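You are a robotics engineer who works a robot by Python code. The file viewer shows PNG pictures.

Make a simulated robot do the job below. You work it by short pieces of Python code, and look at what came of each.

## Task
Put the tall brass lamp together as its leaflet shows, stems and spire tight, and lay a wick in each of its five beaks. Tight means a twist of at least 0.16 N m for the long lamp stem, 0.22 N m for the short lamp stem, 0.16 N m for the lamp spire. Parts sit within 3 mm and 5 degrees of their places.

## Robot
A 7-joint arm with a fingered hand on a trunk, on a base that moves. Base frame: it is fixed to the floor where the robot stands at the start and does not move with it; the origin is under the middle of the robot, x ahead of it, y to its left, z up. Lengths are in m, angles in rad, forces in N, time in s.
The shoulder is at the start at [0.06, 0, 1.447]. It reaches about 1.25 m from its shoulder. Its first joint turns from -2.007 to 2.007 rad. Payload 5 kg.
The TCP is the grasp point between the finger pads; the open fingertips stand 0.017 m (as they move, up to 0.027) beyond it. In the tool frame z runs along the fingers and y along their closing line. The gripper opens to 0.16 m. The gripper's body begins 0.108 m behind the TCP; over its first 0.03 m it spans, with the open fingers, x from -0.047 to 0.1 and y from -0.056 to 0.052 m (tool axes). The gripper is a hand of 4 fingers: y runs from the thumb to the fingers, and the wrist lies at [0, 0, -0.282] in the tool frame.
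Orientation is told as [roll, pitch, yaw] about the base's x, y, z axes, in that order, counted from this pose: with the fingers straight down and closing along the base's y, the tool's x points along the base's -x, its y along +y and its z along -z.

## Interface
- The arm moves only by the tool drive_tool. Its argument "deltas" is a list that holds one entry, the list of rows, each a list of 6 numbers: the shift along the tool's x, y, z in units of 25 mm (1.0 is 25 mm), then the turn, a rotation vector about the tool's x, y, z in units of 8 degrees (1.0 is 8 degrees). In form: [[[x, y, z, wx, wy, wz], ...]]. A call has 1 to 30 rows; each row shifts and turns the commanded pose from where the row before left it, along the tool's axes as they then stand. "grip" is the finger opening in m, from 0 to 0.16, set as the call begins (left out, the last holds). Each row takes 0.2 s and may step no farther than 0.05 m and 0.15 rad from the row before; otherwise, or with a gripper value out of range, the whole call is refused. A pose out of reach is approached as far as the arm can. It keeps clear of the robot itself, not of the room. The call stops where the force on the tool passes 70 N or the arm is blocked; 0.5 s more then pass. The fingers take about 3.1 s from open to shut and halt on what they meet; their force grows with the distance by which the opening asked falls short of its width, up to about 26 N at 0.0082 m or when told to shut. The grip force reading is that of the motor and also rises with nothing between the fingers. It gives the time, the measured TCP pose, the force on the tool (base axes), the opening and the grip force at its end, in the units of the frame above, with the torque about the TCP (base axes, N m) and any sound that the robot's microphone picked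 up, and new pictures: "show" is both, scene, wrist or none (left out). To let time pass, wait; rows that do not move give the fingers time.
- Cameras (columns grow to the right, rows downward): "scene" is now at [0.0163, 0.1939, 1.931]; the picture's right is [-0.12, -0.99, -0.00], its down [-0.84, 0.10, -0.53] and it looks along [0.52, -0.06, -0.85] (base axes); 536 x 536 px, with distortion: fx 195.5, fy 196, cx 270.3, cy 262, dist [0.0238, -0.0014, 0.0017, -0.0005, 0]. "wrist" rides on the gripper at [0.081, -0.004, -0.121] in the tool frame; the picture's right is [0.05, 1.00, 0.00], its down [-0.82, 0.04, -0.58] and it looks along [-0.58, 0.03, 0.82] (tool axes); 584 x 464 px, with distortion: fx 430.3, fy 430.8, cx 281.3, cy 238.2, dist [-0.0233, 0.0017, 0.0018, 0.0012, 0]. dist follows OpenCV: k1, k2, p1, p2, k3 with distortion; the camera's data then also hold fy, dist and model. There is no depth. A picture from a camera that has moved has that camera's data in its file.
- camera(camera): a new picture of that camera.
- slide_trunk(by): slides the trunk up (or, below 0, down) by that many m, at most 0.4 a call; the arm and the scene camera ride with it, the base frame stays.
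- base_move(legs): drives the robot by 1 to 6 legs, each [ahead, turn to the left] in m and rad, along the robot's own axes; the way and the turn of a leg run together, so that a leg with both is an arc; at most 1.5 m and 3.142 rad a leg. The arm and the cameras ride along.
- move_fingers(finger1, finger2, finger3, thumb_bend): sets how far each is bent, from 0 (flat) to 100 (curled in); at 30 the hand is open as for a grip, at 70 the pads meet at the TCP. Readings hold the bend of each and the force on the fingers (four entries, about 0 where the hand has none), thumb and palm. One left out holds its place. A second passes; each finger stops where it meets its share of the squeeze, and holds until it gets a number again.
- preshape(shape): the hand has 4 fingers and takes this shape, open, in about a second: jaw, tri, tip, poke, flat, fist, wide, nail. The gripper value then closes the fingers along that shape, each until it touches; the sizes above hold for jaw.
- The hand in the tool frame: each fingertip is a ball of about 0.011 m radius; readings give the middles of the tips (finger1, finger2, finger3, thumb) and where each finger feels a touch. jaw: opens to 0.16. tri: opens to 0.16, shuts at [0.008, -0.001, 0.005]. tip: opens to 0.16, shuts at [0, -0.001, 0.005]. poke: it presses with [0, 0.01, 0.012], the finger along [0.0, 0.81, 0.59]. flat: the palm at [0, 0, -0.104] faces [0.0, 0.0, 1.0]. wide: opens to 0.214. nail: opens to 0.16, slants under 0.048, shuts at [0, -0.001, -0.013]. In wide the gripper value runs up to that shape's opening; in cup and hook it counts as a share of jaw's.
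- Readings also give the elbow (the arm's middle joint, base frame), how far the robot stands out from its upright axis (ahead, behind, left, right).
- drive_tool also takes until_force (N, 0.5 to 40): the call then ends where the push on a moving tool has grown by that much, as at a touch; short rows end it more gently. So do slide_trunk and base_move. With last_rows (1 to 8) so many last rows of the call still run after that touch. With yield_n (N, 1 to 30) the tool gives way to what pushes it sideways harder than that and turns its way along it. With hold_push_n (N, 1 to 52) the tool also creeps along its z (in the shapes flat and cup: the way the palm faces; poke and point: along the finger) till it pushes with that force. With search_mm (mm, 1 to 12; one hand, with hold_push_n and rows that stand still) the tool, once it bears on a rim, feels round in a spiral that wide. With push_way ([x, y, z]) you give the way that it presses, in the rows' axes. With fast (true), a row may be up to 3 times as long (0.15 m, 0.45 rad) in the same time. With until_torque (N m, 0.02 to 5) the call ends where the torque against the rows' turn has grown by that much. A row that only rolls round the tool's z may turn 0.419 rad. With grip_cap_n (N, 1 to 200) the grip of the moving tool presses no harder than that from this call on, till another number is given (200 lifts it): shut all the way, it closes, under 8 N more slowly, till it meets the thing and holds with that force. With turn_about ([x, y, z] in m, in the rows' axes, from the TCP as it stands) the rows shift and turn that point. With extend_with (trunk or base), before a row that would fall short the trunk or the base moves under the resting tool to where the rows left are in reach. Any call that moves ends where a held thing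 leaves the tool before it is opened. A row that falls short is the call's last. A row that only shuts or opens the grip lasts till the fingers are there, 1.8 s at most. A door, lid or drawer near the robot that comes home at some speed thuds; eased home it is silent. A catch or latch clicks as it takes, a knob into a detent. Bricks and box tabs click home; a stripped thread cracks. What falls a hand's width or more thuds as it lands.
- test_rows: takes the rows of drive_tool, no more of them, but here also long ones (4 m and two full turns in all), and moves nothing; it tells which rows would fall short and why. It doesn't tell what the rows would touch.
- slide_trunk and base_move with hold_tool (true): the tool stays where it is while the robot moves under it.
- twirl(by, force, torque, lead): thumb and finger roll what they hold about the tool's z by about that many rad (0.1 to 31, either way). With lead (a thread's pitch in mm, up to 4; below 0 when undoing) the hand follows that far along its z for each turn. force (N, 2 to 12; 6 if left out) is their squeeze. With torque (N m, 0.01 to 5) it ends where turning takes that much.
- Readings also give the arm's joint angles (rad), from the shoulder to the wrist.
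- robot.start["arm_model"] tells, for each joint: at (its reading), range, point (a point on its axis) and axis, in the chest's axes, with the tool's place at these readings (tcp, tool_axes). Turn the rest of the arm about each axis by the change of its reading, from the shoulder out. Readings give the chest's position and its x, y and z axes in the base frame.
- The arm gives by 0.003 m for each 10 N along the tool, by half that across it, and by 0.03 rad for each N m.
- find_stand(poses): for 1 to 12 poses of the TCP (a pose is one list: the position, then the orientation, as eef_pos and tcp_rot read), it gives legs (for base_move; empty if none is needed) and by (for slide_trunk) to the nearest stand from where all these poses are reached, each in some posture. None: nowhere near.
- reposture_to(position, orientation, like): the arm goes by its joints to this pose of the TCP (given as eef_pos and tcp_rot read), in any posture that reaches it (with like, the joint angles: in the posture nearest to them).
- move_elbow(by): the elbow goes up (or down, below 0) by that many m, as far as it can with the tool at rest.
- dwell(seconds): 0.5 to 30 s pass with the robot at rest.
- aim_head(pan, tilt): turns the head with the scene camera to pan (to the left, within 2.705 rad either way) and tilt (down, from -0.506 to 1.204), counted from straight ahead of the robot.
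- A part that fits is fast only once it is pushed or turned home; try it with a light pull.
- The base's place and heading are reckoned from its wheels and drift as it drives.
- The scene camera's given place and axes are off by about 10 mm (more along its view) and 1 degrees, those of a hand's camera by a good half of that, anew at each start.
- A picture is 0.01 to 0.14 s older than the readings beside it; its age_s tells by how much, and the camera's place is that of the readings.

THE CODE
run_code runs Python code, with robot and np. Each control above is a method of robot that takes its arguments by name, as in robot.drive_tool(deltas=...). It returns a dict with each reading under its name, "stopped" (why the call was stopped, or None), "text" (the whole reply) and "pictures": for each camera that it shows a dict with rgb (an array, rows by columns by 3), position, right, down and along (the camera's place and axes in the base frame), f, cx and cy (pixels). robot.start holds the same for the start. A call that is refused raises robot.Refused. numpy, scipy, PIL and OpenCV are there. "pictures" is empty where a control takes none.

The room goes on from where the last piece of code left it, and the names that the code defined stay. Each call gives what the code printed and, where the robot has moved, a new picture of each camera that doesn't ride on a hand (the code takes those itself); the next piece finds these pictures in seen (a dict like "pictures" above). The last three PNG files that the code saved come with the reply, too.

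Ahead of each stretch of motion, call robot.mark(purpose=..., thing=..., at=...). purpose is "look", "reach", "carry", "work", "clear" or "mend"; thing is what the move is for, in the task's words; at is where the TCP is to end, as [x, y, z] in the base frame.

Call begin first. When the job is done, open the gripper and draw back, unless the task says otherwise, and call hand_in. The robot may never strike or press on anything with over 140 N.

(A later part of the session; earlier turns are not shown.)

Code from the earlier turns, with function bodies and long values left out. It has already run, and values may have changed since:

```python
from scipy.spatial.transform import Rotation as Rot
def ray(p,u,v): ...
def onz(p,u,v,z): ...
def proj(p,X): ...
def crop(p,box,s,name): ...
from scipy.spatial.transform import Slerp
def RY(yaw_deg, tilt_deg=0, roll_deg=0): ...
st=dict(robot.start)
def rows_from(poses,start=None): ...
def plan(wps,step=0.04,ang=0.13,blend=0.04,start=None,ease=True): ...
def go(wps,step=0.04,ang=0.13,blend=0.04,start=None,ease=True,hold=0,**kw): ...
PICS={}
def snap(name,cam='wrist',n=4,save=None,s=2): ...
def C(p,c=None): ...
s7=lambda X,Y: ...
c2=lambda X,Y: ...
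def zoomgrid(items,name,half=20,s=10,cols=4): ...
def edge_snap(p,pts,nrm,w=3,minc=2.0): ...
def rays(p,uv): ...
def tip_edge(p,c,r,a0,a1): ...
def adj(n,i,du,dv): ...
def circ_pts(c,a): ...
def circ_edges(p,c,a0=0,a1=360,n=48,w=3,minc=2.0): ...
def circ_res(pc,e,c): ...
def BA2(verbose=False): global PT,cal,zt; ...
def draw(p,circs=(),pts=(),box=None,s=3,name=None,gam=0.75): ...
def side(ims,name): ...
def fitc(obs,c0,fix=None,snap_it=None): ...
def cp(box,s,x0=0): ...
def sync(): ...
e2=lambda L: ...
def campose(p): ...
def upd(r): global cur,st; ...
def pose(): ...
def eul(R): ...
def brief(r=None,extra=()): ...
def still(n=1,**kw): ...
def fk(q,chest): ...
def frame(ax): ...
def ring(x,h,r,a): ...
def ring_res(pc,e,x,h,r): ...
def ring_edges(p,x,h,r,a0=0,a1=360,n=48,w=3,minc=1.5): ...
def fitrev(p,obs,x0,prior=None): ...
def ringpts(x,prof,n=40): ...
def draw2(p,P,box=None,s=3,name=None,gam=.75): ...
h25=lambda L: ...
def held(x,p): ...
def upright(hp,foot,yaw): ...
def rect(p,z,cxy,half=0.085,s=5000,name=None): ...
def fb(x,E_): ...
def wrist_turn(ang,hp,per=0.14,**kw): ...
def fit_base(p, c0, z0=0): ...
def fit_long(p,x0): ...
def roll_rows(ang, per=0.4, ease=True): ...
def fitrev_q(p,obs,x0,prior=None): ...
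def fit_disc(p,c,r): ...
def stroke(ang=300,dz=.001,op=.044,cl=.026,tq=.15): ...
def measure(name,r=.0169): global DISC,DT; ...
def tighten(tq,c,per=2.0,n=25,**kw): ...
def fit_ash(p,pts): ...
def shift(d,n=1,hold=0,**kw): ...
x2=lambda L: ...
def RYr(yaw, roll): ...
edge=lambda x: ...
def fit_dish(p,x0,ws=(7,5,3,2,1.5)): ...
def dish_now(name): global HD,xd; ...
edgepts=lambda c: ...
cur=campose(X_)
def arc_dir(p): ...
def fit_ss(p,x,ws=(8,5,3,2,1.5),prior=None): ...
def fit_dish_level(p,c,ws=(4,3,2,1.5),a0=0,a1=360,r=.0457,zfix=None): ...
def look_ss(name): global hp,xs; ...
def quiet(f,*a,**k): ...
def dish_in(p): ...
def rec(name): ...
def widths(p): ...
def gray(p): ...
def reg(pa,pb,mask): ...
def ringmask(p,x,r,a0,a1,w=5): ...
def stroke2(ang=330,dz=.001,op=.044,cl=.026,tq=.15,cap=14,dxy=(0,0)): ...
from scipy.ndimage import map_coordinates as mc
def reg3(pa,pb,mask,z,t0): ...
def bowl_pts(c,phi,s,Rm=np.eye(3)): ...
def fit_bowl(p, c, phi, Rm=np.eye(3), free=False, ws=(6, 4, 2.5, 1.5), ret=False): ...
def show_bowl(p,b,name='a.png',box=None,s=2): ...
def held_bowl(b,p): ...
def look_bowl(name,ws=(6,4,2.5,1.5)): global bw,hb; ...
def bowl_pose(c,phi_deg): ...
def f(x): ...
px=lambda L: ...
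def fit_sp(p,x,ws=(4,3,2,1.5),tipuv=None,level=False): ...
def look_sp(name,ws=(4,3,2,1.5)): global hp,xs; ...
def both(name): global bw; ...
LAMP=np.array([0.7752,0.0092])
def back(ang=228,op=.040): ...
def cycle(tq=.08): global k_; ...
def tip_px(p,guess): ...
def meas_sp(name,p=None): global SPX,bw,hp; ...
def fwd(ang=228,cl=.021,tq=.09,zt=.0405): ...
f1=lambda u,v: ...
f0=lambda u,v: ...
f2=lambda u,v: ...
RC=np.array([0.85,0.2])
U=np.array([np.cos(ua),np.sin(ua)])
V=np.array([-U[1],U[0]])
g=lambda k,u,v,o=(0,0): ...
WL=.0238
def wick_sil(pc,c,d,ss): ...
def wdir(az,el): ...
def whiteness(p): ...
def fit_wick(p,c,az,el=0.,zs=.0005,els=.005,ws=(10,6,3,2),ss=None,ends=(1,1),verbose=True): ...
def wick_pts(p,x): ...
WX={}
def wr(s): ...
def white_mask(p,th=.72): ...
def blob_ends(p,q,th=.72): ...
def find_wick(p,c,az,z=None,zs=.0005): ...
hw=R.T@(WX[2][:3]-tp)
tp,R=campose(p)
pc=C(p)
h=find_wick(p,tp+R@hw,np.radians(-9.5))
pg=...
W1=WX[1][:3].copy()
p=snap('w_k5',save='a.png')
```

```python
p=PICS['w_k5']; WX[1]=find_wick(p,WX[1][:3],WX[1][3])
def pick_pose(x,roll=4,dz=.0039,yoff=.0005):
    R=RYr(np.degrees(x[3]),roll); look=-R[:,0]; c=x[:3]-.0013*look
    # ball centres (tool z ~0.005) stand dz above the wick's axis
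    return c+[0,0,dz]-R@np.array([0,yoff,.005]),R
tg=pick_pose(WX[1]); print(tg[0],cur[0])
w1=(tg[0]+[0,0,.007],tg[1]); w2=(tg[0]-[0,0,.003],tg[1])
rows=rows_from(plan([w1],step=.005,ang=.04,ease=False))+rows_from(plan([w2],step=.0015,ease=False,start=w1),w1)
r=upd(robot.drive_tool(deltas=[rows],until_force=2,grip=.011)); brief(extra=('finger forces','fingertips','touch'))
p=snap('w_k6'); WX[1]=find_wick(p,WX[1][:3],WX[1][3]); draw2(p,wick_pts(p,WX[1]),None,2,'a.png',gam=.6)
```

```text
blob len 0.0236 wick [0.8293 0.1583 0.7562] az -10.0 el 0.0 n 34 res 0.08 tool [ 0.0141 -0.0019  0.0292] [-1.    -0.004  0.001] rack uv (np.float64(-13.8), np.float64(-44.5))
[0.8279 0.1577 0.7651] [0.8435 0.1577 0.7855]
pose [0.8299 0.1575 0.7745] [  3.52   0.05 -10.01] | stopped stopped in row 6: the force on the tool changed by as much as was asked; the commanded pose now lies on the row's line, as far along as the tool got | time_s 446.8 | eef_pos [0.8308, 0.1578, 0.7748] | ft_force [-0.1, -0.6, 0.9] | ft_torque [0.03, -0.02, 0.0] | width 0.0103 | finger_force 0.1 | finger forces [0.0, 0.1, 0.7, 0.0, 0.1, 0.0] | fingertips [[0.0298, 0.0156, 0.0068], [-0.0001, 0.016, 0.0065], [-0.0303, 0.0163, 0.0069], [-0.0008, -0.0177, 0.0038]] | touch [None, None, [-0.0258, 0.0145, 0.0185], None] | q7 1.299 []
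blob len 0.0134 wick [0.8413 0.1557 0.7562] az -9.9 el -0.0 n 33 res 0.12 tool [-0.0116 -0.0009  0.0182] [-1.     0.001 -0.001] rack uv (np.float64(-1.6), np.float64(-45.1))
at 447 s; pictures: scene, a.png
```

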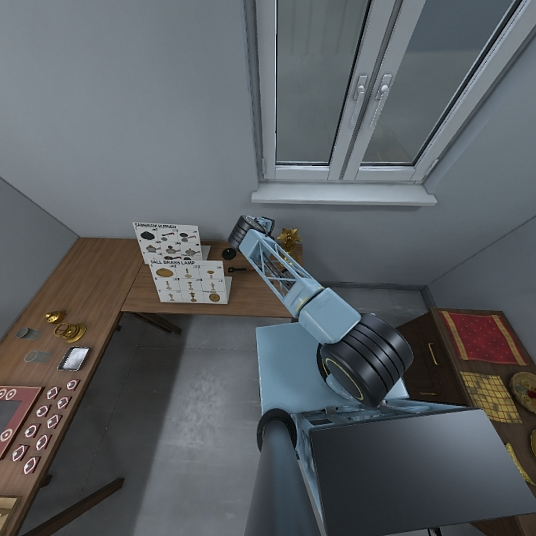

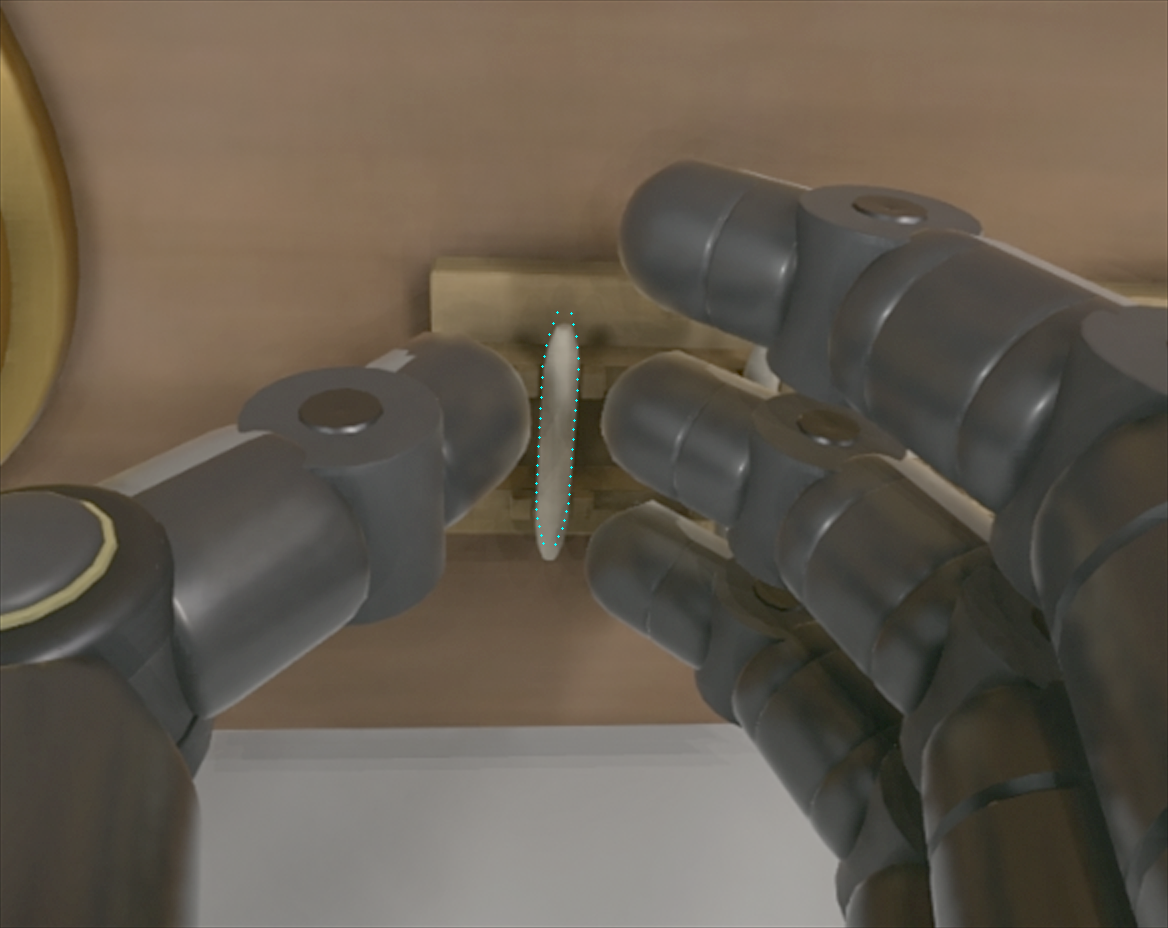

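```python
def find_wick2(p,c,az,el=0.,zs=.0005,els=.005,rng=.016,lat=(8,5,3),**kw):
    pc=C(p); G=whiteness(p); c=np.array(c,float); best=None
    d=wdir(az,el); side_=np.cross([0,0,1],d); side_/=np.linalg.norm(side_)
    ss=np.linspace(-.02,.02,21); samp=lambda P:(lambda q:mc(G,[q[:,1],q[:,0]],order=1,mode='nearest'))(proj(pc,P))
    for da in np.radians(np.arange(-4,4.1,2)):
        dd=wdir(az+da,el)
        for l in np.arange(-.005,.0051,.0005):
            P,n=wick_sil(pc,c+l*side_,dd,ss); r=wr(ss)[:,None]
            sc=np.minimum(samp(P+n*r*.6)-samp(P+n*(r+.0012)),25).clip(-10).mean()+np.minimum(samp(P-n*r*.6)-samp(P-n*(r+.0012)),25).clip(-10).mean()
            if best is None or sc>best[0]: best=(sc,l,da)
    c=c+best[1]*side_; az=az+best[2]; d=wdir(az,el)
    t=np.arange(-rng,rng,.0002); g=lambda s:samp(c+s[:,None]*d)
    e1=g(t-WL+.0015)-g(t-WL-.0015); e2=g(t+WL-.0015)-g(t+WL+.0015); sc=np.minimum(e1,60)+np.minimum(e2,60)+np.minimum(e1,e2); k=sc.argmax()
    print('ends',e1[k].round(),e2[k].round(),'shift',t[k].round(4),round(best[1],4),end=' | ')
    return fit_wick(p,c+t[k]*d,az,el,zs=zs,els=els,ws=(3,2,2),**kw)
ims=[]
for k in ('w_k5','w_k6'):
    p=PICS[k]; WX[1]=find_wick2(p,W1,np.radians(-9.9)); ims.append(draw2(p,wick_pts(p,WX[1]),(200,80,380,300),4,gam=.6))
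side(ims,'a.png')
```

```text
ends 42.0 35.0 shift 0.0008 -0.0005 | wick [0.8447 0.1556 0.7563] az -10.0 el 0.0 n 62 res 0.1 tool [-0.0015 -0.0019  0.0292] [-1.    -0.003  0.001] rack uv (np.float64(1.8), np.float64(-44.7))
ends 60.0 41.0 shift 0.0014 -0.0 | wick [0.8443 0.1553 0.7563] az -10.0 el 0.0 n 66 res 0.2 tool [-0.0147 -0.0008  0.0182] [-1.    -0.    -0.001] rack uv (np.float64(1.6), np.float64(-45.0))
at 447 s; pictures: a.png
```

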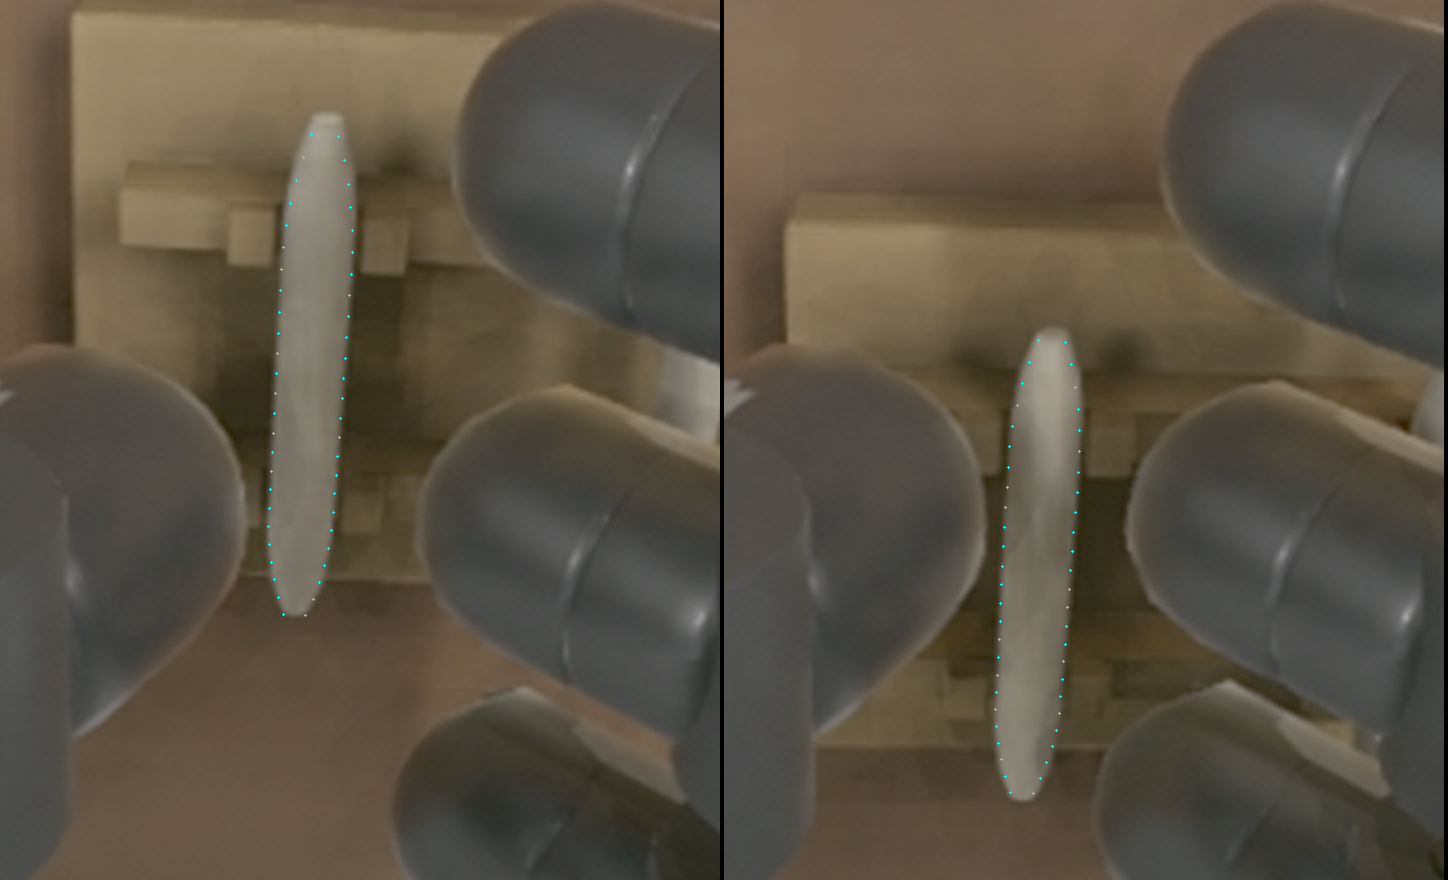

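```python
WX[1][:2]-=.0004*U
tg=pick_pose(WX[1]); print(tg[0],cur[0])
w0=(cur[0]+[.003,-.0005,.002],tg[1]); w1=(tg[0]+[0,0,.011],tg[1]); w2=(tg[0]-[0,0,.003],tg[1])
rows=rows_from(plan([w0,w1],step=.005,ang=.04,blend=0,ease=False))+rows_from(plan([w2],step=.0018,ease=False,start=w1),w1)
r=upd(robot.drive_tool(deltas=[rows],until_force=2.5)); brief(extra=('finger forces','fingertips','touch'))
p=snap('w_k7'); WX[1]=find_wick2(p,WX[1][:3],WX[1][3]); draw2(p,wick_pts(p,WX[1]),None,2,'a.png',gam=.6)
```

```text
[0.8425 0.1547 0.7652] [0.8299 0.1575 0.7745]
pose [0.8434 0.153  0.7683] [ 3.37  0.   -9.99] | stopped stopped in row 10: the force on the tool changed by as much as was asked; the commanded pose now lies on the row's line, as far along as the tool got | time_s 449.3 | eef_pos [0.8432, 0.1543, 0.7678] | ft_force [-0.1, 0.4, 1.1] | ft_torque [-0.04, 0.03, 0.03] | width 0.0112 | finger_force 0.1 | finger forces [0.0, 0.1, 0.0, 0.0, 0.9, 0.0] | fingertips [[0.0298, 0.0156, 0.0068], [-0.0001, 0.016, 0.0065], [-0.0301, 0.017, 0.0072], [-0.0008, -0.0177, 0.0038]] | touch [None, None, None, [-0.0017, -0.0194, 0.0159]] | q7 1.337 []
ends 67.0 42.0 shift 0.0018 -0.0005 | wick [0.8428 0.1553 0.7563] az -9.6 el 0.0 n 58 res 0.2 tool [0.001  0.0014 0.0121] [-1.     0.007  0.   ] rack uv (np.float64(0.0), np.float64(-45.3))
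at 449 s; pictures: scene, a.png
```

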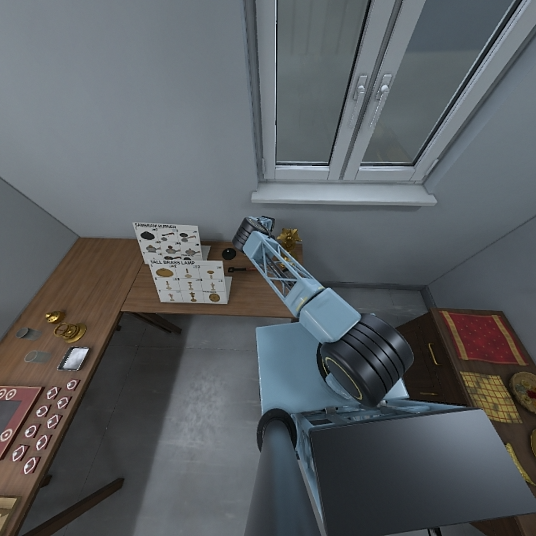

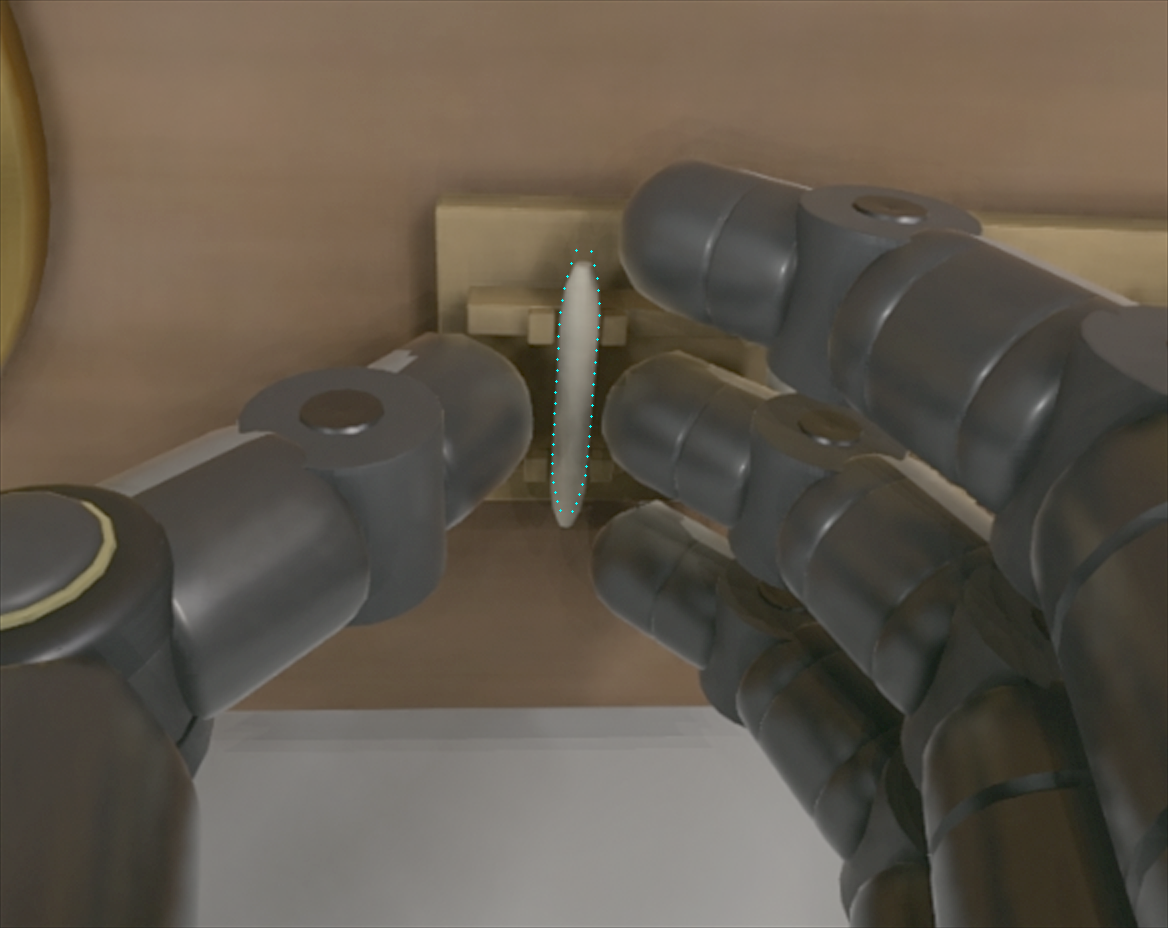

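```python
r=upd(robot.drive_tool(deltas=[[[0,.0004/.025,.0005/.025,0,0,0]]+[[0.]*6]*4],grip=0.0,grip_cap_n=6)); brief(extra=('finger forces','fingertips','touch'))
p=snap('w_k8'); draw(p,s=2,name='a.png',gam=.6)
```

```text
pose [0.8437 0.1549 0.7669] [ 3.42  0.04 -9.9 ] | stopped None | time_s 451.1 | eef_pos [0.8448, 0.155, 0.7679] | ft_force [-0.5, -0.4, 1.1] | ft_torque [-0.01, 0.01, 0.0] | width 0.0013 | finger_force 6.1 | finger forces [0.6, 3.0, 0.6, 0.0, 4.1, 0.0] | fingertips [[0.0303, 0.0084, 0.0058], [-0.0001, 0.0109, 0.0069], [-0.03, 0.0073, 0.006], [0.0006, -0.0124, 0.0028]] | touch [[0.0239, 0.001, 0.0084], [-0.0005, 0.0036, 0.009], [-0.0243, 0.0003, 0.008], [-0.0008, -0.0035, 0.008]] | q7 1.339 []
at 451 s; pictures: scene, a.png
```

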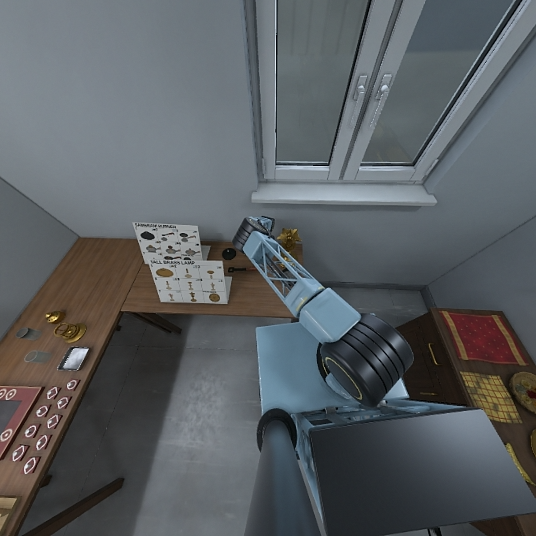

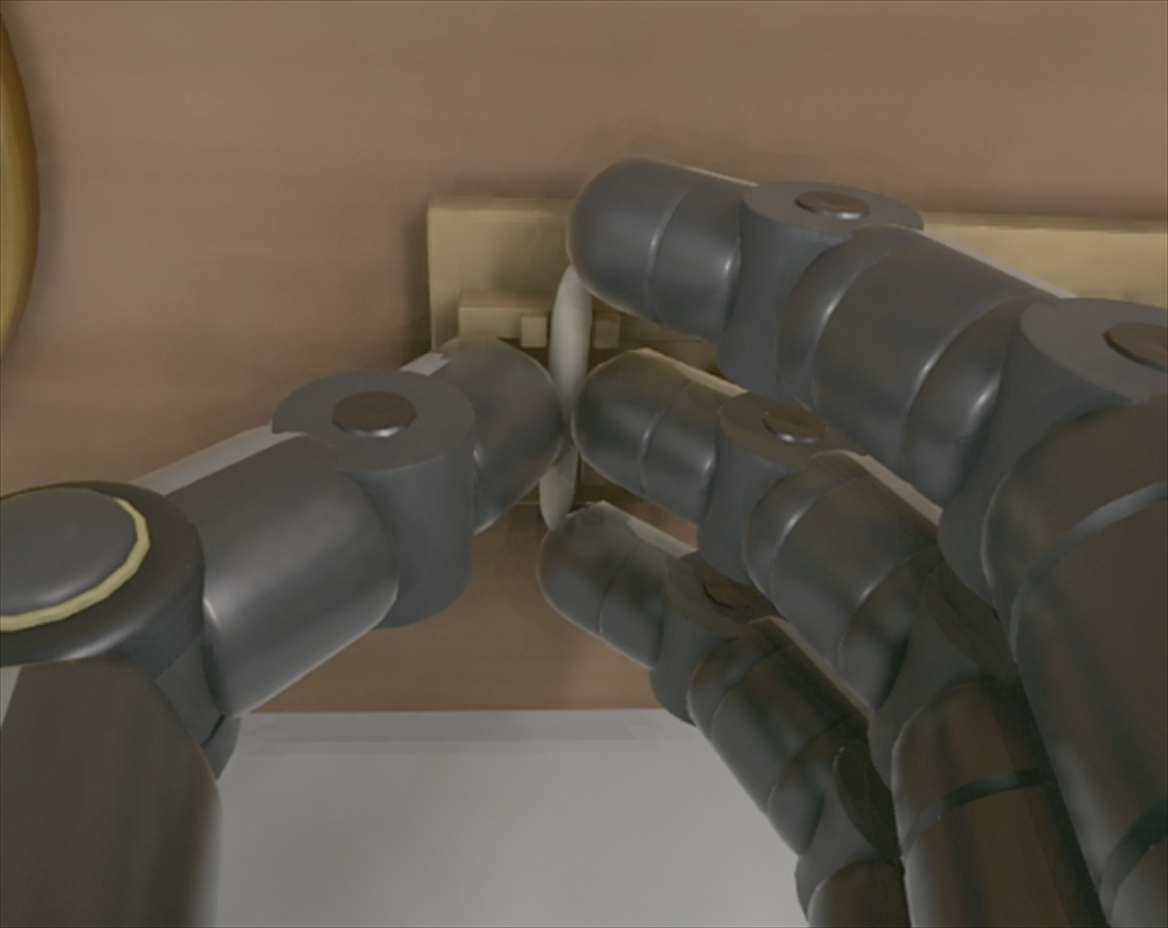

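```python
robot.mark(purpose='carry',thing='wick',at=[0.827,0.031,1.0])
r=upd(robot.drive_tool(deltas=[[list(cur[1].T@np.array([0,0,z])/.025)+[0,0,0] for z in (.003,.005,.008,.006)]])); brief(extra=('finger forces','fingertips','touch'))
p=snap('w_k9'); draw(p,s=2,name='a.png',gam=.6)
```

```text
pose [0.8441 0.1541 0.7882] [  3.41   0.05 -10.  ] | stopped None | time_s 452.4 | eef_pos [0.8445, 0.1541, 0.7887] | ft_force [0.2, 0.6, 0.0] | ft_torque [-0.02, 0.07, 0.0] | width 0.0002 | finger_force 3.1 | finger forces [0.0, 2.0, 0.2, 0.0, 2.1, 0.0] | fingertips [[0.0298, 0.0088, 0.0059], [-0.0001, 0.0109, 0.0069], [-0.03, 0.0073, 0.006], [-0.0002, -0.0135, 0.0043]] | touch [None, [-0.0005, 0.0016, 0.0089], None, [-0.0001, -0.0031, 0.0088]] | q7 1.321 []
at 452 s; pictures: scene, a.png
```

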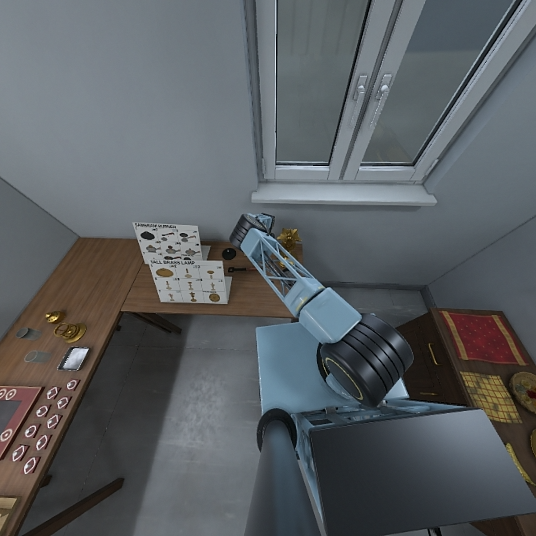

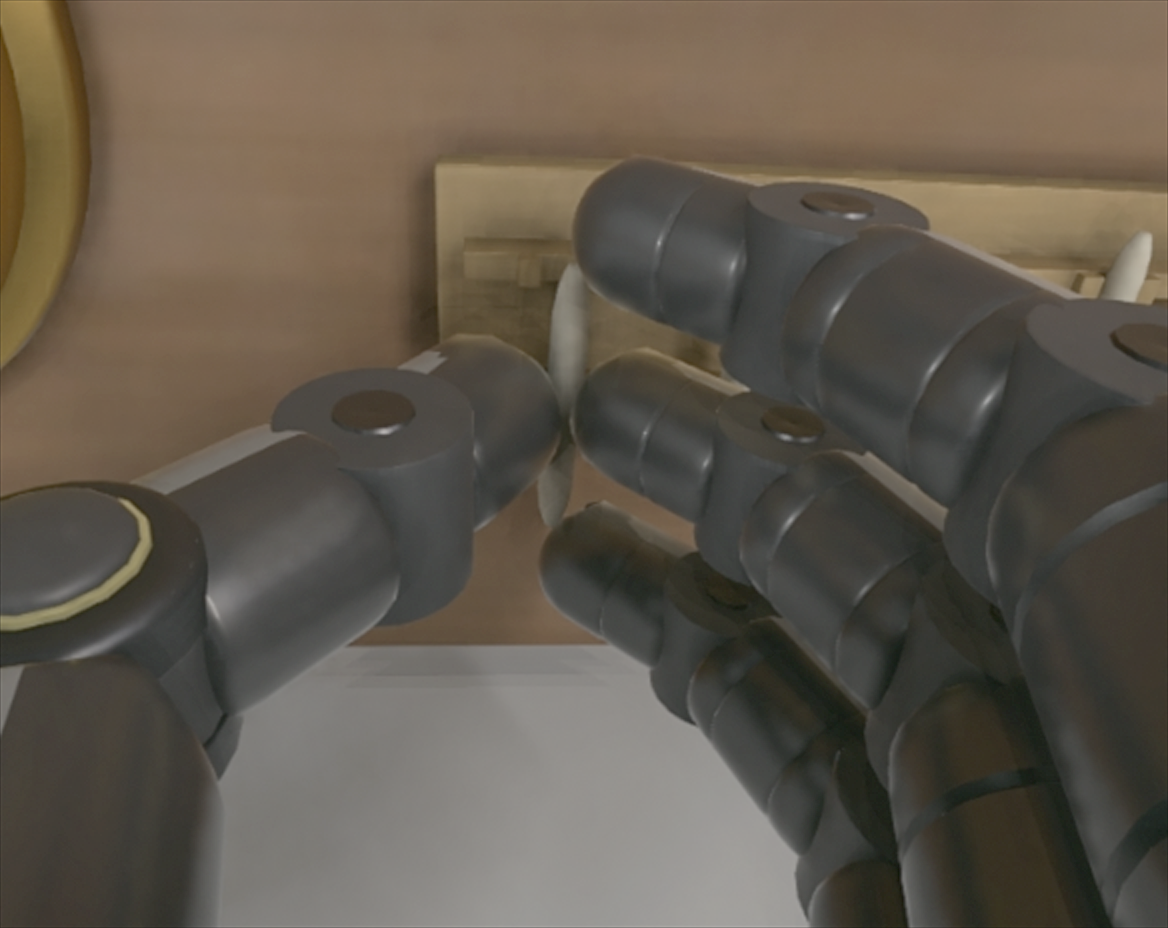

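```python
p=PICS['w_k9']; tp,R=campose(p); pc=C(p)
def on_toolx(u,v,x):
    o,d=ray(pc,u/2-.25,v/2-.25); o=R.T@(o-tp); d=R.T@d; return o+d*(x-o[0])/d[0]
for nm,a in dict(f2d=(793,424,.012),f1d=(838,205,.042),f3d=(716,593,-.018),f1m=(1150,345,.044),thd=(374,412,.015),thm=(50,555,.017)).items(): print(nm,on_toolx(*a).round(4))
print('cam in tool',R.T@(pc['position']-tp))
side([draw(PICS[k],box=(250,110,330,290),s=6,gam=.6) for k in ('w_k8','w_k9')]+[draw(snap('tmp'),box=(250,110,330,290),s=6,gam=.6)],'a.png')
q=snap('s_k9','scene'); crop(q,(215,180,335,280),9,'b.png')
print(robot.start['arm_model'])
```

```text
f2d [ 0.012   0.0294 -0.0125]
f1d [ 0.042   0.0272 -0.0162]
f3d [-0.018   0.024  -0.0128]
f1m [ 0.044   0.0404 -0.0525]
thd [ 0.015  -0.0239 -0.02  ]
thm [ 0.017  -0.0473 -0.0508]
cam in tool [ 0.0692 -0.004  -0.1094]
{'at': [0.69185, 0.79029, 0.11414, 2.07555, -0.28676, 0.29042, -1.90677], 'range': [[-1.95477, 1.95477], [-0.31416, 2.70526], [-2.56563, 2.56563], [0.03491, 2.56563], [-2.86234, 2.86234], [-2.00713, 2.00713], [-3.00197, 3.00197]], 'point': [[0.0599, 0.0001, -0.0999], [0.0599, 0.0001, 0.0001], [0.1418, -0.0678, 0.1055], [0.3594, -0.2416, 0.3209], [0.4327, -0.2802, 0.1915], [0.5174, -0.3098, -0.1087], [0.5174, -0.3098, -0.1787]], 'axis': [[0.0001, -0.0001, -1.0], [0.6379, 0.7701, 0.0], [0.5471, -0.4532, 0.7037], [0.572, 0.8162, 0.0809], [0.2703, -0.0945, -0.9581], [0.3297, 0.9441, -0.0001], [0.0, -0.0001, -1.0]], 'slides': [False, False, False, False, False, False, False], 'tcp': [0.5174, -0.3098, -0.3905], 'tool_axes': [[-1.0, 0.0, 0.0], [0.0, 1.0, -0.0001], [0.0, -0.0001, -1.0]]}
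at 452 s; pictures: a.png, b.png
```

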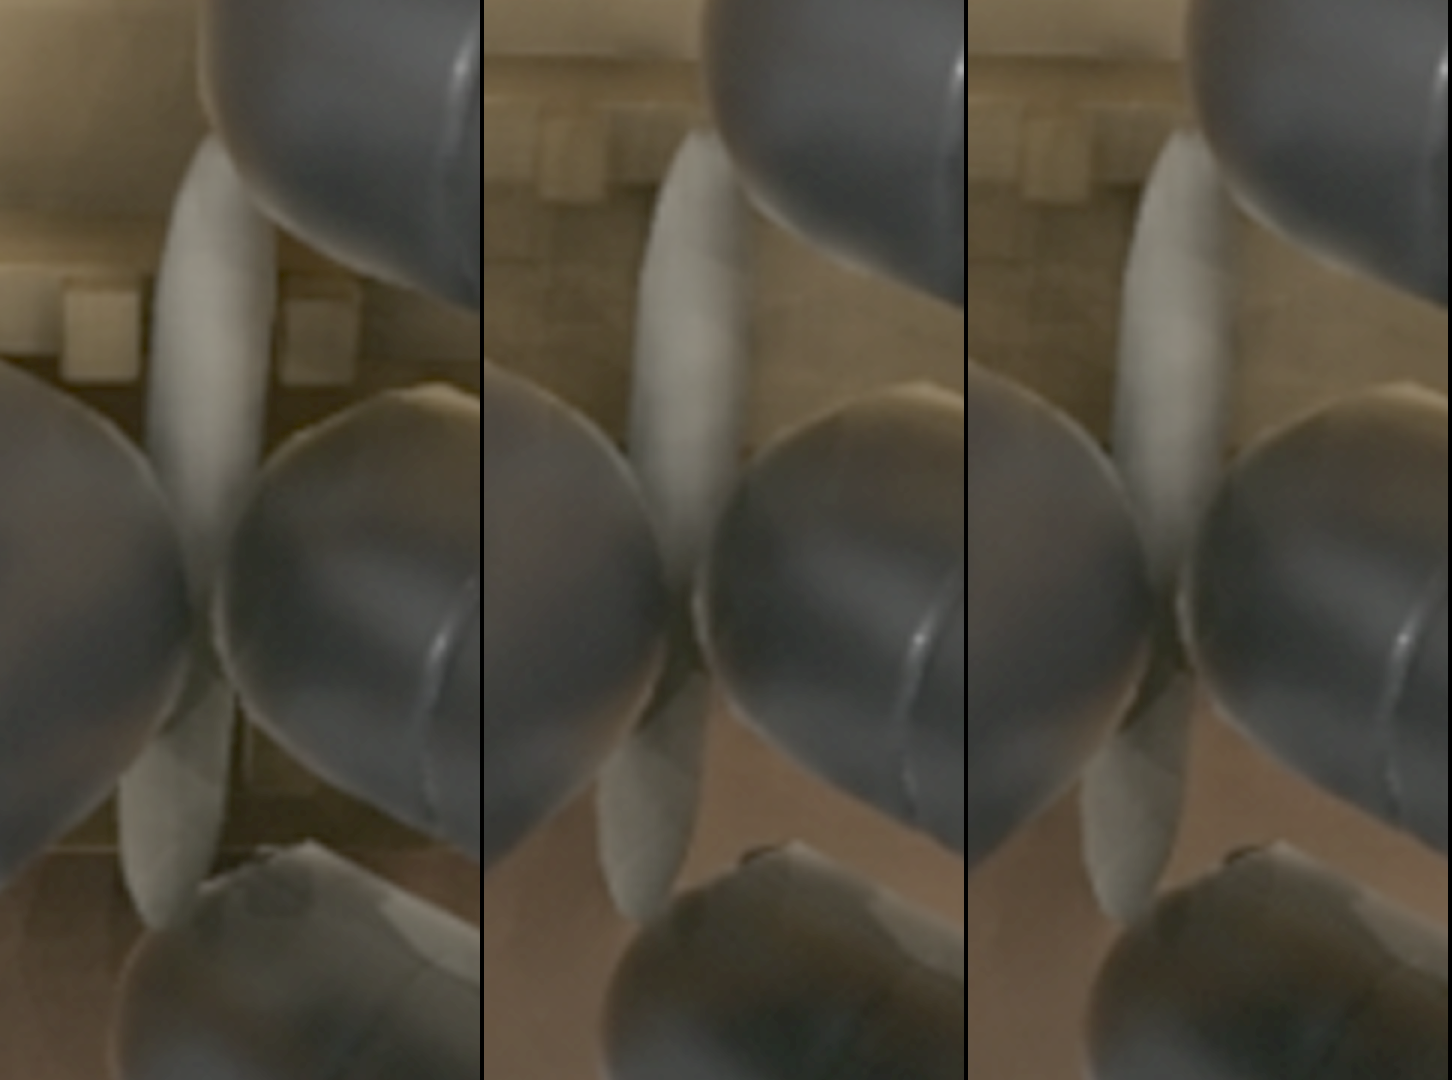

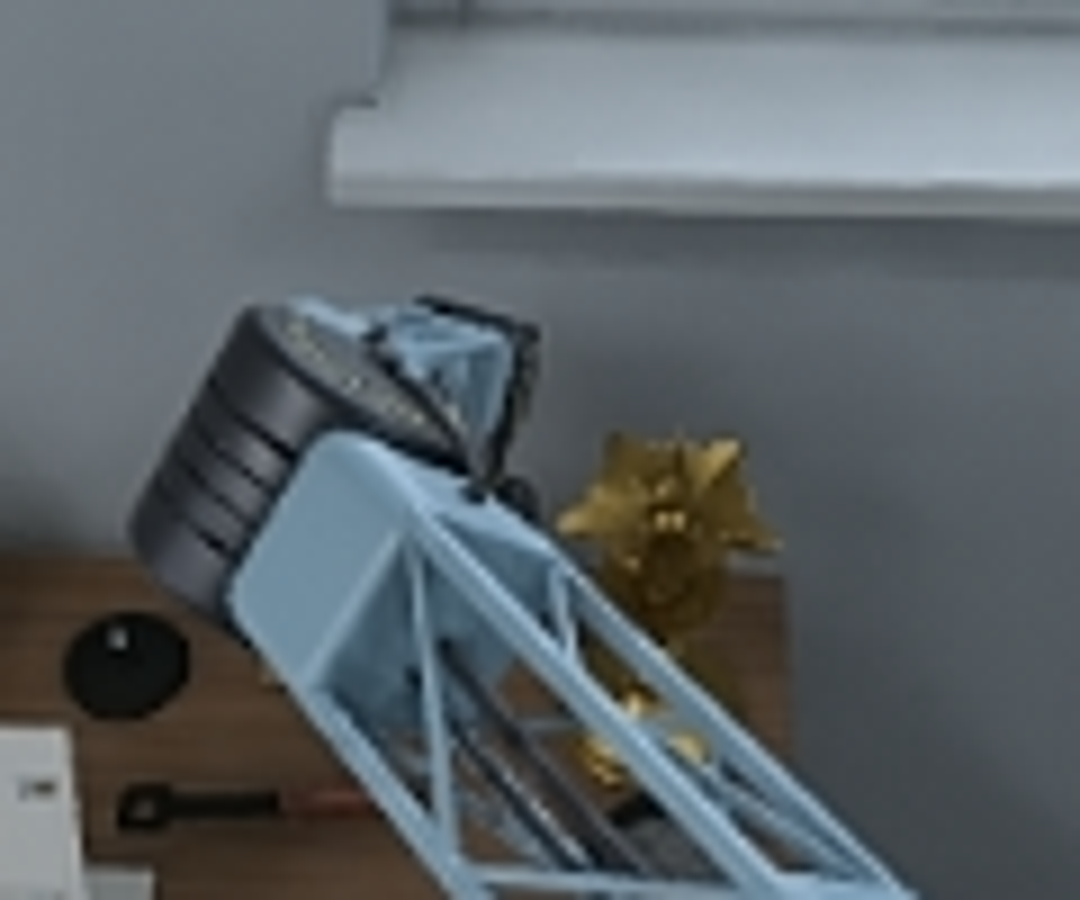

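```python
p=PICS['w_ss9']; draw(p,box=(320,170,420,420),s=4,name='a.png',gam=.7)
for u,v in ((727,400),(730,755)): X=onz(C(p),u/2,v/2,0.); print(X.round(3),(X[0]-.162*X[1]).round(4))
p=PICS['w_sp8']
for u,v in ((812,600),(833,720)): X=onz(C(p),u/2,v/2,0.); print(X.round(3),(X[0]-.162*X[1]).round(4))
q=PICS['s_k9']; qc=C(q); sp=lambda u,v:((u+.5)/9-.5+215,(v+.5)/9-.5+180)
for wall in (.925,.935):
    o,d=ray(qc,*sp(338,106)); t=(wall-(o[0]-.162*o[1]))/(d[0]-.162*d[1]); B=o+t*d
    F=onz(qc,*sp(329,175),B[2]); o,d=ray(qc,*sp(331,207)); fr=F[0]-.162*F[1]; t=(fr-(o[0]-.162*o[1]))/(d[0]-.162*d[1])
    print(wall,'back',B.round(3),'front',F.round(3),round(fr,3),'bottom',(o+t*d).round(3))
print('spire tip',proj(qc,np.array([[.7752,.0092,1.061],[.7752+.0764*np.cos(1.642),.0092+.0764*np.sin(1.642),.985]])).round(1),sp(681,428),sp(558,524))
```

```text
[ 0.828 -0.598  0.   ] 0.9245
[ 0.688 -1.396  0.   ] 0.9146
[ 0.737 -1.07   0.   ] 0.9099
[ 0.678 -1.403  0.   ] 0.9048
0.925 back [0.957 0.201 1.191] front [0.895 0.21  1.191] 0.861 bottom [0.895 0.212 1.166]
0.935 back [0.967 0.201 1.183] front [0.904 0.211 1.183] 0.87 bottom [0.904 0.212 1.158]
spire tip [[289.6 228. ]
 [276.4 238.4]] (290.22222222222223, 227.11111111111111) (276.55555555555554, 237.77777777777777)
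at 452 s; pictures: a.png
```

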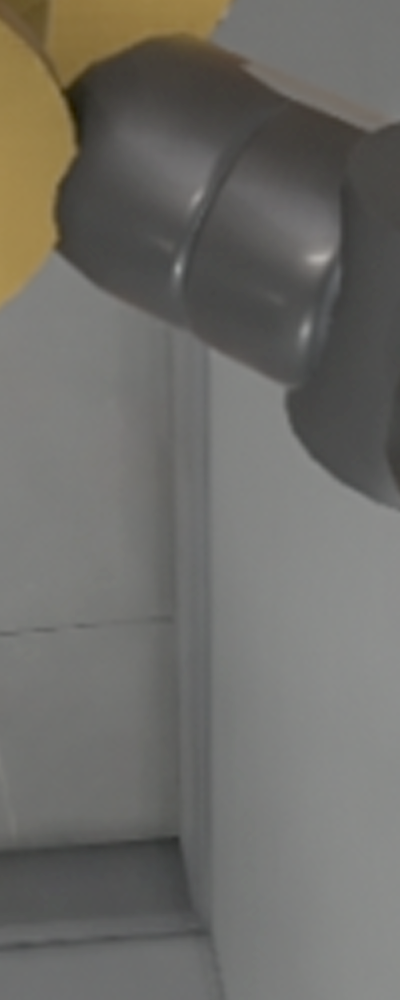

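```python
def hand_spheres(op=0.):
    S=[]
    def cap(a,b,ra,rb,n=5):
        for t in np.linspace(0,1,n): S.append(np.r_[np.array(a)*(1-t)+np.array(b)*t,ra*(1-t)+rb*t])
    for x in (-.03,0,.03):
        y0=(.011 if x==0 else .0085)+op/2
        cap((x,y0,.006),(x,.028+op/2,-.014),.0115,.014); cap((x,.028+op/2,-.014),(x,.043+op/3,-.053),.014,.016); cap((x,.043+op/3,-.053),(x,.038,-.11),.016,.017)
    cap((0,-.0135-op/2,.004),(0,-.026-op/2,-.02),.013,.016); cap((0,-.026-op/2,-.02),(0,-.047-op/3,-.051),.016,.018); cap((0,-.047-op/3,-.051),(0,-.04,-.11),.018,.02)
    for x in (-.025,0,.025):
        for y in (-.031,0,.027):
            for z in (-.129,-.145): S.append([x,y,z,.025])
    for x in (.06,.082):
        for y in (-.012,.012): S.append([x,y,-.122,.022])
    cap((0,0,-.17),(0,0,-.24),.045,.045); S.append([0,0,-.282,.066])
    return np.array(S)
HS=hand_spheres(.004); NW=np.array([np.cos(np.radians(-9.2)),np.sin(np.radians(-9.2))])
sp_h=np.linspace(0,.088,45); sp_r=np.interp(sp_h,[0,.0072,.0123,.02,.0304,.0417,.051,.056,.064,.088],[.0165,.0175,.013,.006,.014,.0142,.004,.0072,.003,.0012])
def clear(pos,R,S=None,lampz=.9722):
    S=HS if S is None else S; P=pos+S[:,:3]@R.T; r=S[:,3]; a=P[:,:2]@NW; t=P[:,:2]@[-NW[1],NW[0]]
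    sill=np.sqrt(np.clip(.861*NW[0]-a,0,None)**2+np.clip(np.abs(P[:,2]-1.175)-.02,0,None)**2+np.clip(t-.36,0,None)**2)-r
    wall=.925*NW[0]-a-r
    rho=np.linalg.norm(P[:,:2]-LAMP,axis=1); h=P[:,2]-lampz
    spi=np.sqrt(np.clip(rho[:,None]-sp_r,0,None)**2+(h[:,None]-sp_h)**2).min(1)-r
    bowl=np.sqrt(np.clip(rho-.082,0,None)**2+np.clip(np.abs(h-.008)-.012,0,None)**2)-r
    dish=np.sqrt(np.clip(rho-.047,0,None)**2+np.clip(np.abs(P[:,2]-.90)-.007,0,None)**2)-r
    return np.array([sill.min(),wall.min(),spi.min(),bowl.min(),dish.min()])
def path_clear(poses,start=None,S=None):
    p0,R0_=start or pose(); out=[]
    for q,Q in poses:
        sl=Slerp([0,1],Rot.from_matrix([R0_,Q]))
        for t in (.5,1): out.append(clear(p0*(1-t)+q*t,sl(t).as_matrix(),S))
        p0,R0_=q,Q
    out=np.array(out); print('min clearance mm: sill, wall, spire, bowl, dish',(out.min(0)*1000).round(),'at',out.argmin(0)//2,'of',len(poses)); return out
HW=np.array([-.0003,-.0007,.0098])
def beak_pose(phi,rad=.0575,h=.024,pitch=16,roll=0,lat=0,inward=True,c=None,hw=None):
    # wick centre at (rad, lat, h) in the beak's frame; inward: camera over the spire
    c=np.r_[LAMP,.9722] if c is None else c; hw=HW if hw is None else hw
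    er=np.array([np.cos(np.radians(phi)),np.sin(np.radians(phi)),0]); et=np.cross([0,0,1],er)
    R=Rot.from_rotvec(-et*np.radians(pitch)).as_matrix()@RYr(phi if inward else phi-180,roll)
    return c+er*rad+et*lat+[0,0,h]-R@hw,R
PH=94.1+72*np.arange(5); print(PH)
for phi,rolls in ((22.1,(0,-6)),(-49.9,(0,6))):
    for pitch in (14,18,22):
        for roll in rolls:
            print(phi,pitch,roll,(clear(*beak_pose(phi,pitch=pitch,roll=roll))*1000).round()[:3],(clear(*beak_pose(phi,.063,.042,pitch=pitch,roll=roll))*1000).round()[:3])
for phi,inw in ((94.1,True),(94.1,False),(166.1,False),(238.1,False)):
    print(phi,inw,(clear(*beak_pose(phi,inward=inw))*1000).round()[:3],(clear(*beak_pose(phi,.063,.042,inward=inw))*1000).round()[:3])
```

```text
[ 94.1 166.1 238.1 310.1 382.1]
22.1 14 0 [ 8. 68.  5.] [-0. 63.  9.]
22.1 14 -6 [16. 71.  6.] [ 8. 66.  9.]
22.1 18 0 [17. 71.  5.] [ 8. 67.  9.]
22.1 18 -6 [24. 71.  5.] [16. 67. 10.]
22.1 22 0 [26. 72.  4.] [17. 68.  9.]
22.1 22 -6 [33. 72.  4.] [25. 67. 10.]
-49.9 14 0 [10. 50.  5.] [ 3. 46.  9.]
-49.9 14 6 [20. 55.  4.] [ 9. 51.  8.]
-49.9 18 0 [18. 54.  5.] [10. 50.  9.]
-49.9 18 6 [27. 58.  4.] [15. 54.  8.]
-49.9 22 0 [26. 57.  4.] [15. 53.  9.]
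-49.9 22 6 [35. 60.  4.] [22. 56.  8.]
94.1 True [32. 79.  6.] [31. 80.  9.]
94.1 False [35. 77.  6.] [33. 79. 10.]
166.1 False [38. 61.  6.] [49. 66. 10.]
238.1 False [32. 75.  6.] [32. 77. 10.]
at 452 s; pictures: none, as the robot has not moved
```

```python
B=dict(phi=22.1,pitch=19,roll=-6,inward=True)
wps=[([0.80,0.168,0.80],RYr(-8,2)),([0.765,0.19,0.93],RY(0)),beak_pose(rad=.066,lat=.125,h=.056,**B),beak_pose(rad=.066,lat=.04,h=.05,**B),beak_pose(rad=.064,h=.044,**B)]
ps=plan(wps,.035,.13,.04); path_clear(ps); print(robot.test_rows(deltas=[rows_from(ps)])['text'][:200])
rel=beak_pose(**B); robot.mark(purpose='carry',thing='wick',at=[float(v) for v in rel[0]])
print([w[0].round(3) if hasattr(w[0],'round') else w[0] for w in wps])
```

```text
min clearance mm: sill, wall, spire, bowl, dish [18. 47. 11.  5. 47.] at [14  0 14 14  0] of 15
every row is in reach
fingertips at the last pose, as now bent (base frame): [[0.802, 0.031, 1.009], [0.828, 0.044, 1.017], [0.855, 0.051, 1.029], [0.835, 0.021, 1.022]]
[[0.8, 0.168, 0.8], [0.765, 0.19, 0.93], array([0.785, 0.15 , 1.037]), array([0.817, 0.071, 1.031]), array([0.831, 0.034, 1.025])]
at 452 s; pictures: scene
```

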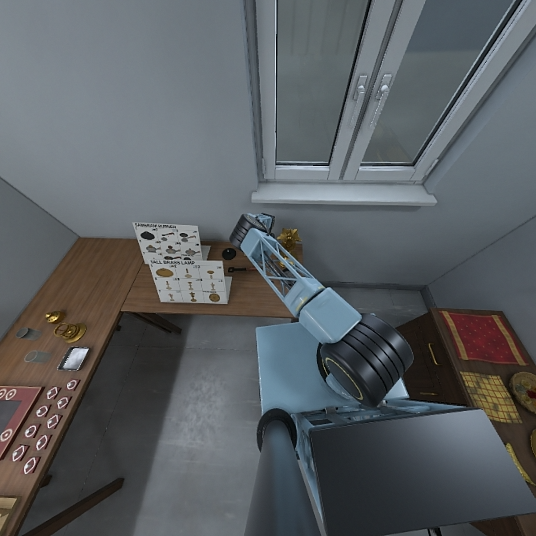

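```python
def go2(wA,wB,stepA=.035,stepB=.016,hold=1,**kw):
    # a quick stretch, then a slower last one, in one call
    pa=plan(wA,stepA,.13,.04,ease=False); p0,R0_=pose()
    q,Q=pa[0]; pa=[((p0+q)/2,Slerp([0,1],Rot.from_matrix([R0_,Q]))(.5).as_matrix())]+pa
    pb=plan(wB,stepB,.08,.02,start=pa[-1],ease=False); (q0,Q0),(q1,Q1)=([pa[-1]]+pb)[-2:]
    pb=pb[:-1]+[(q0*.3+q1*.7,Slerp([0,1],Rot.from_matrix([Q0,Q1]))(.7).as_matrix()),(q1,Q1)]
    ps=pa+pb; out=path_clear(ps); assert out[:,:3].min()>.003
    rows=rows_from(ps)+[[0.]*6]*hold
    for i in range(0,len(rows),30):
        r=upd(robot.drive_tool(deltas=[rows[i:i+30]],**kw))
        if r['stopped']: break
    brief(extra=('finger forces','touch')); return r
r=go2(wps[:3],wps[3:])
p=snap('w_k10'); bw=fit_bowl(p,np.r_[LAMP,.9725],np.radians(94.1),ws=(10,6,4,2.5,1.5)); show_bowl(p,bw)
```

```text
min clearance mm: sill, wall, spire, bowl, dish [18. 46. 11.  5. 47.] at [19  0 19 19  0] of 20
pose [0.8289 0.033  1.028 ] [ -5.81 -19.12  21.83] | stopped None | time_s 456.7 | eef_pos [0.8291, 0.033, 1.0276] | ft_force [0.8, -0.1, 0.2] | ft_torque [0.03, 0.0, 0.01] | width 0.0 | finger_force 4.3 | finger forces [0.4, 2.6, 0.4, 0.0, 3.6, 0.0] | touch [None, [0.0003, 0.0026, 0.0092], [-0.0249, -0.0003, 0.0089], [-0.0001, -0.0038, 0.008]] | q7 0.028 []
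bowl [0.7764 0.0099 0.9739] phi 94.7 normal [0. 0. 1.] n 26 res 0.12 in tool [0.0719 0.0014 0.0323] [-0.328 -0.096 -0.94 ]
at 457 s; pictures: scene, a.png
```

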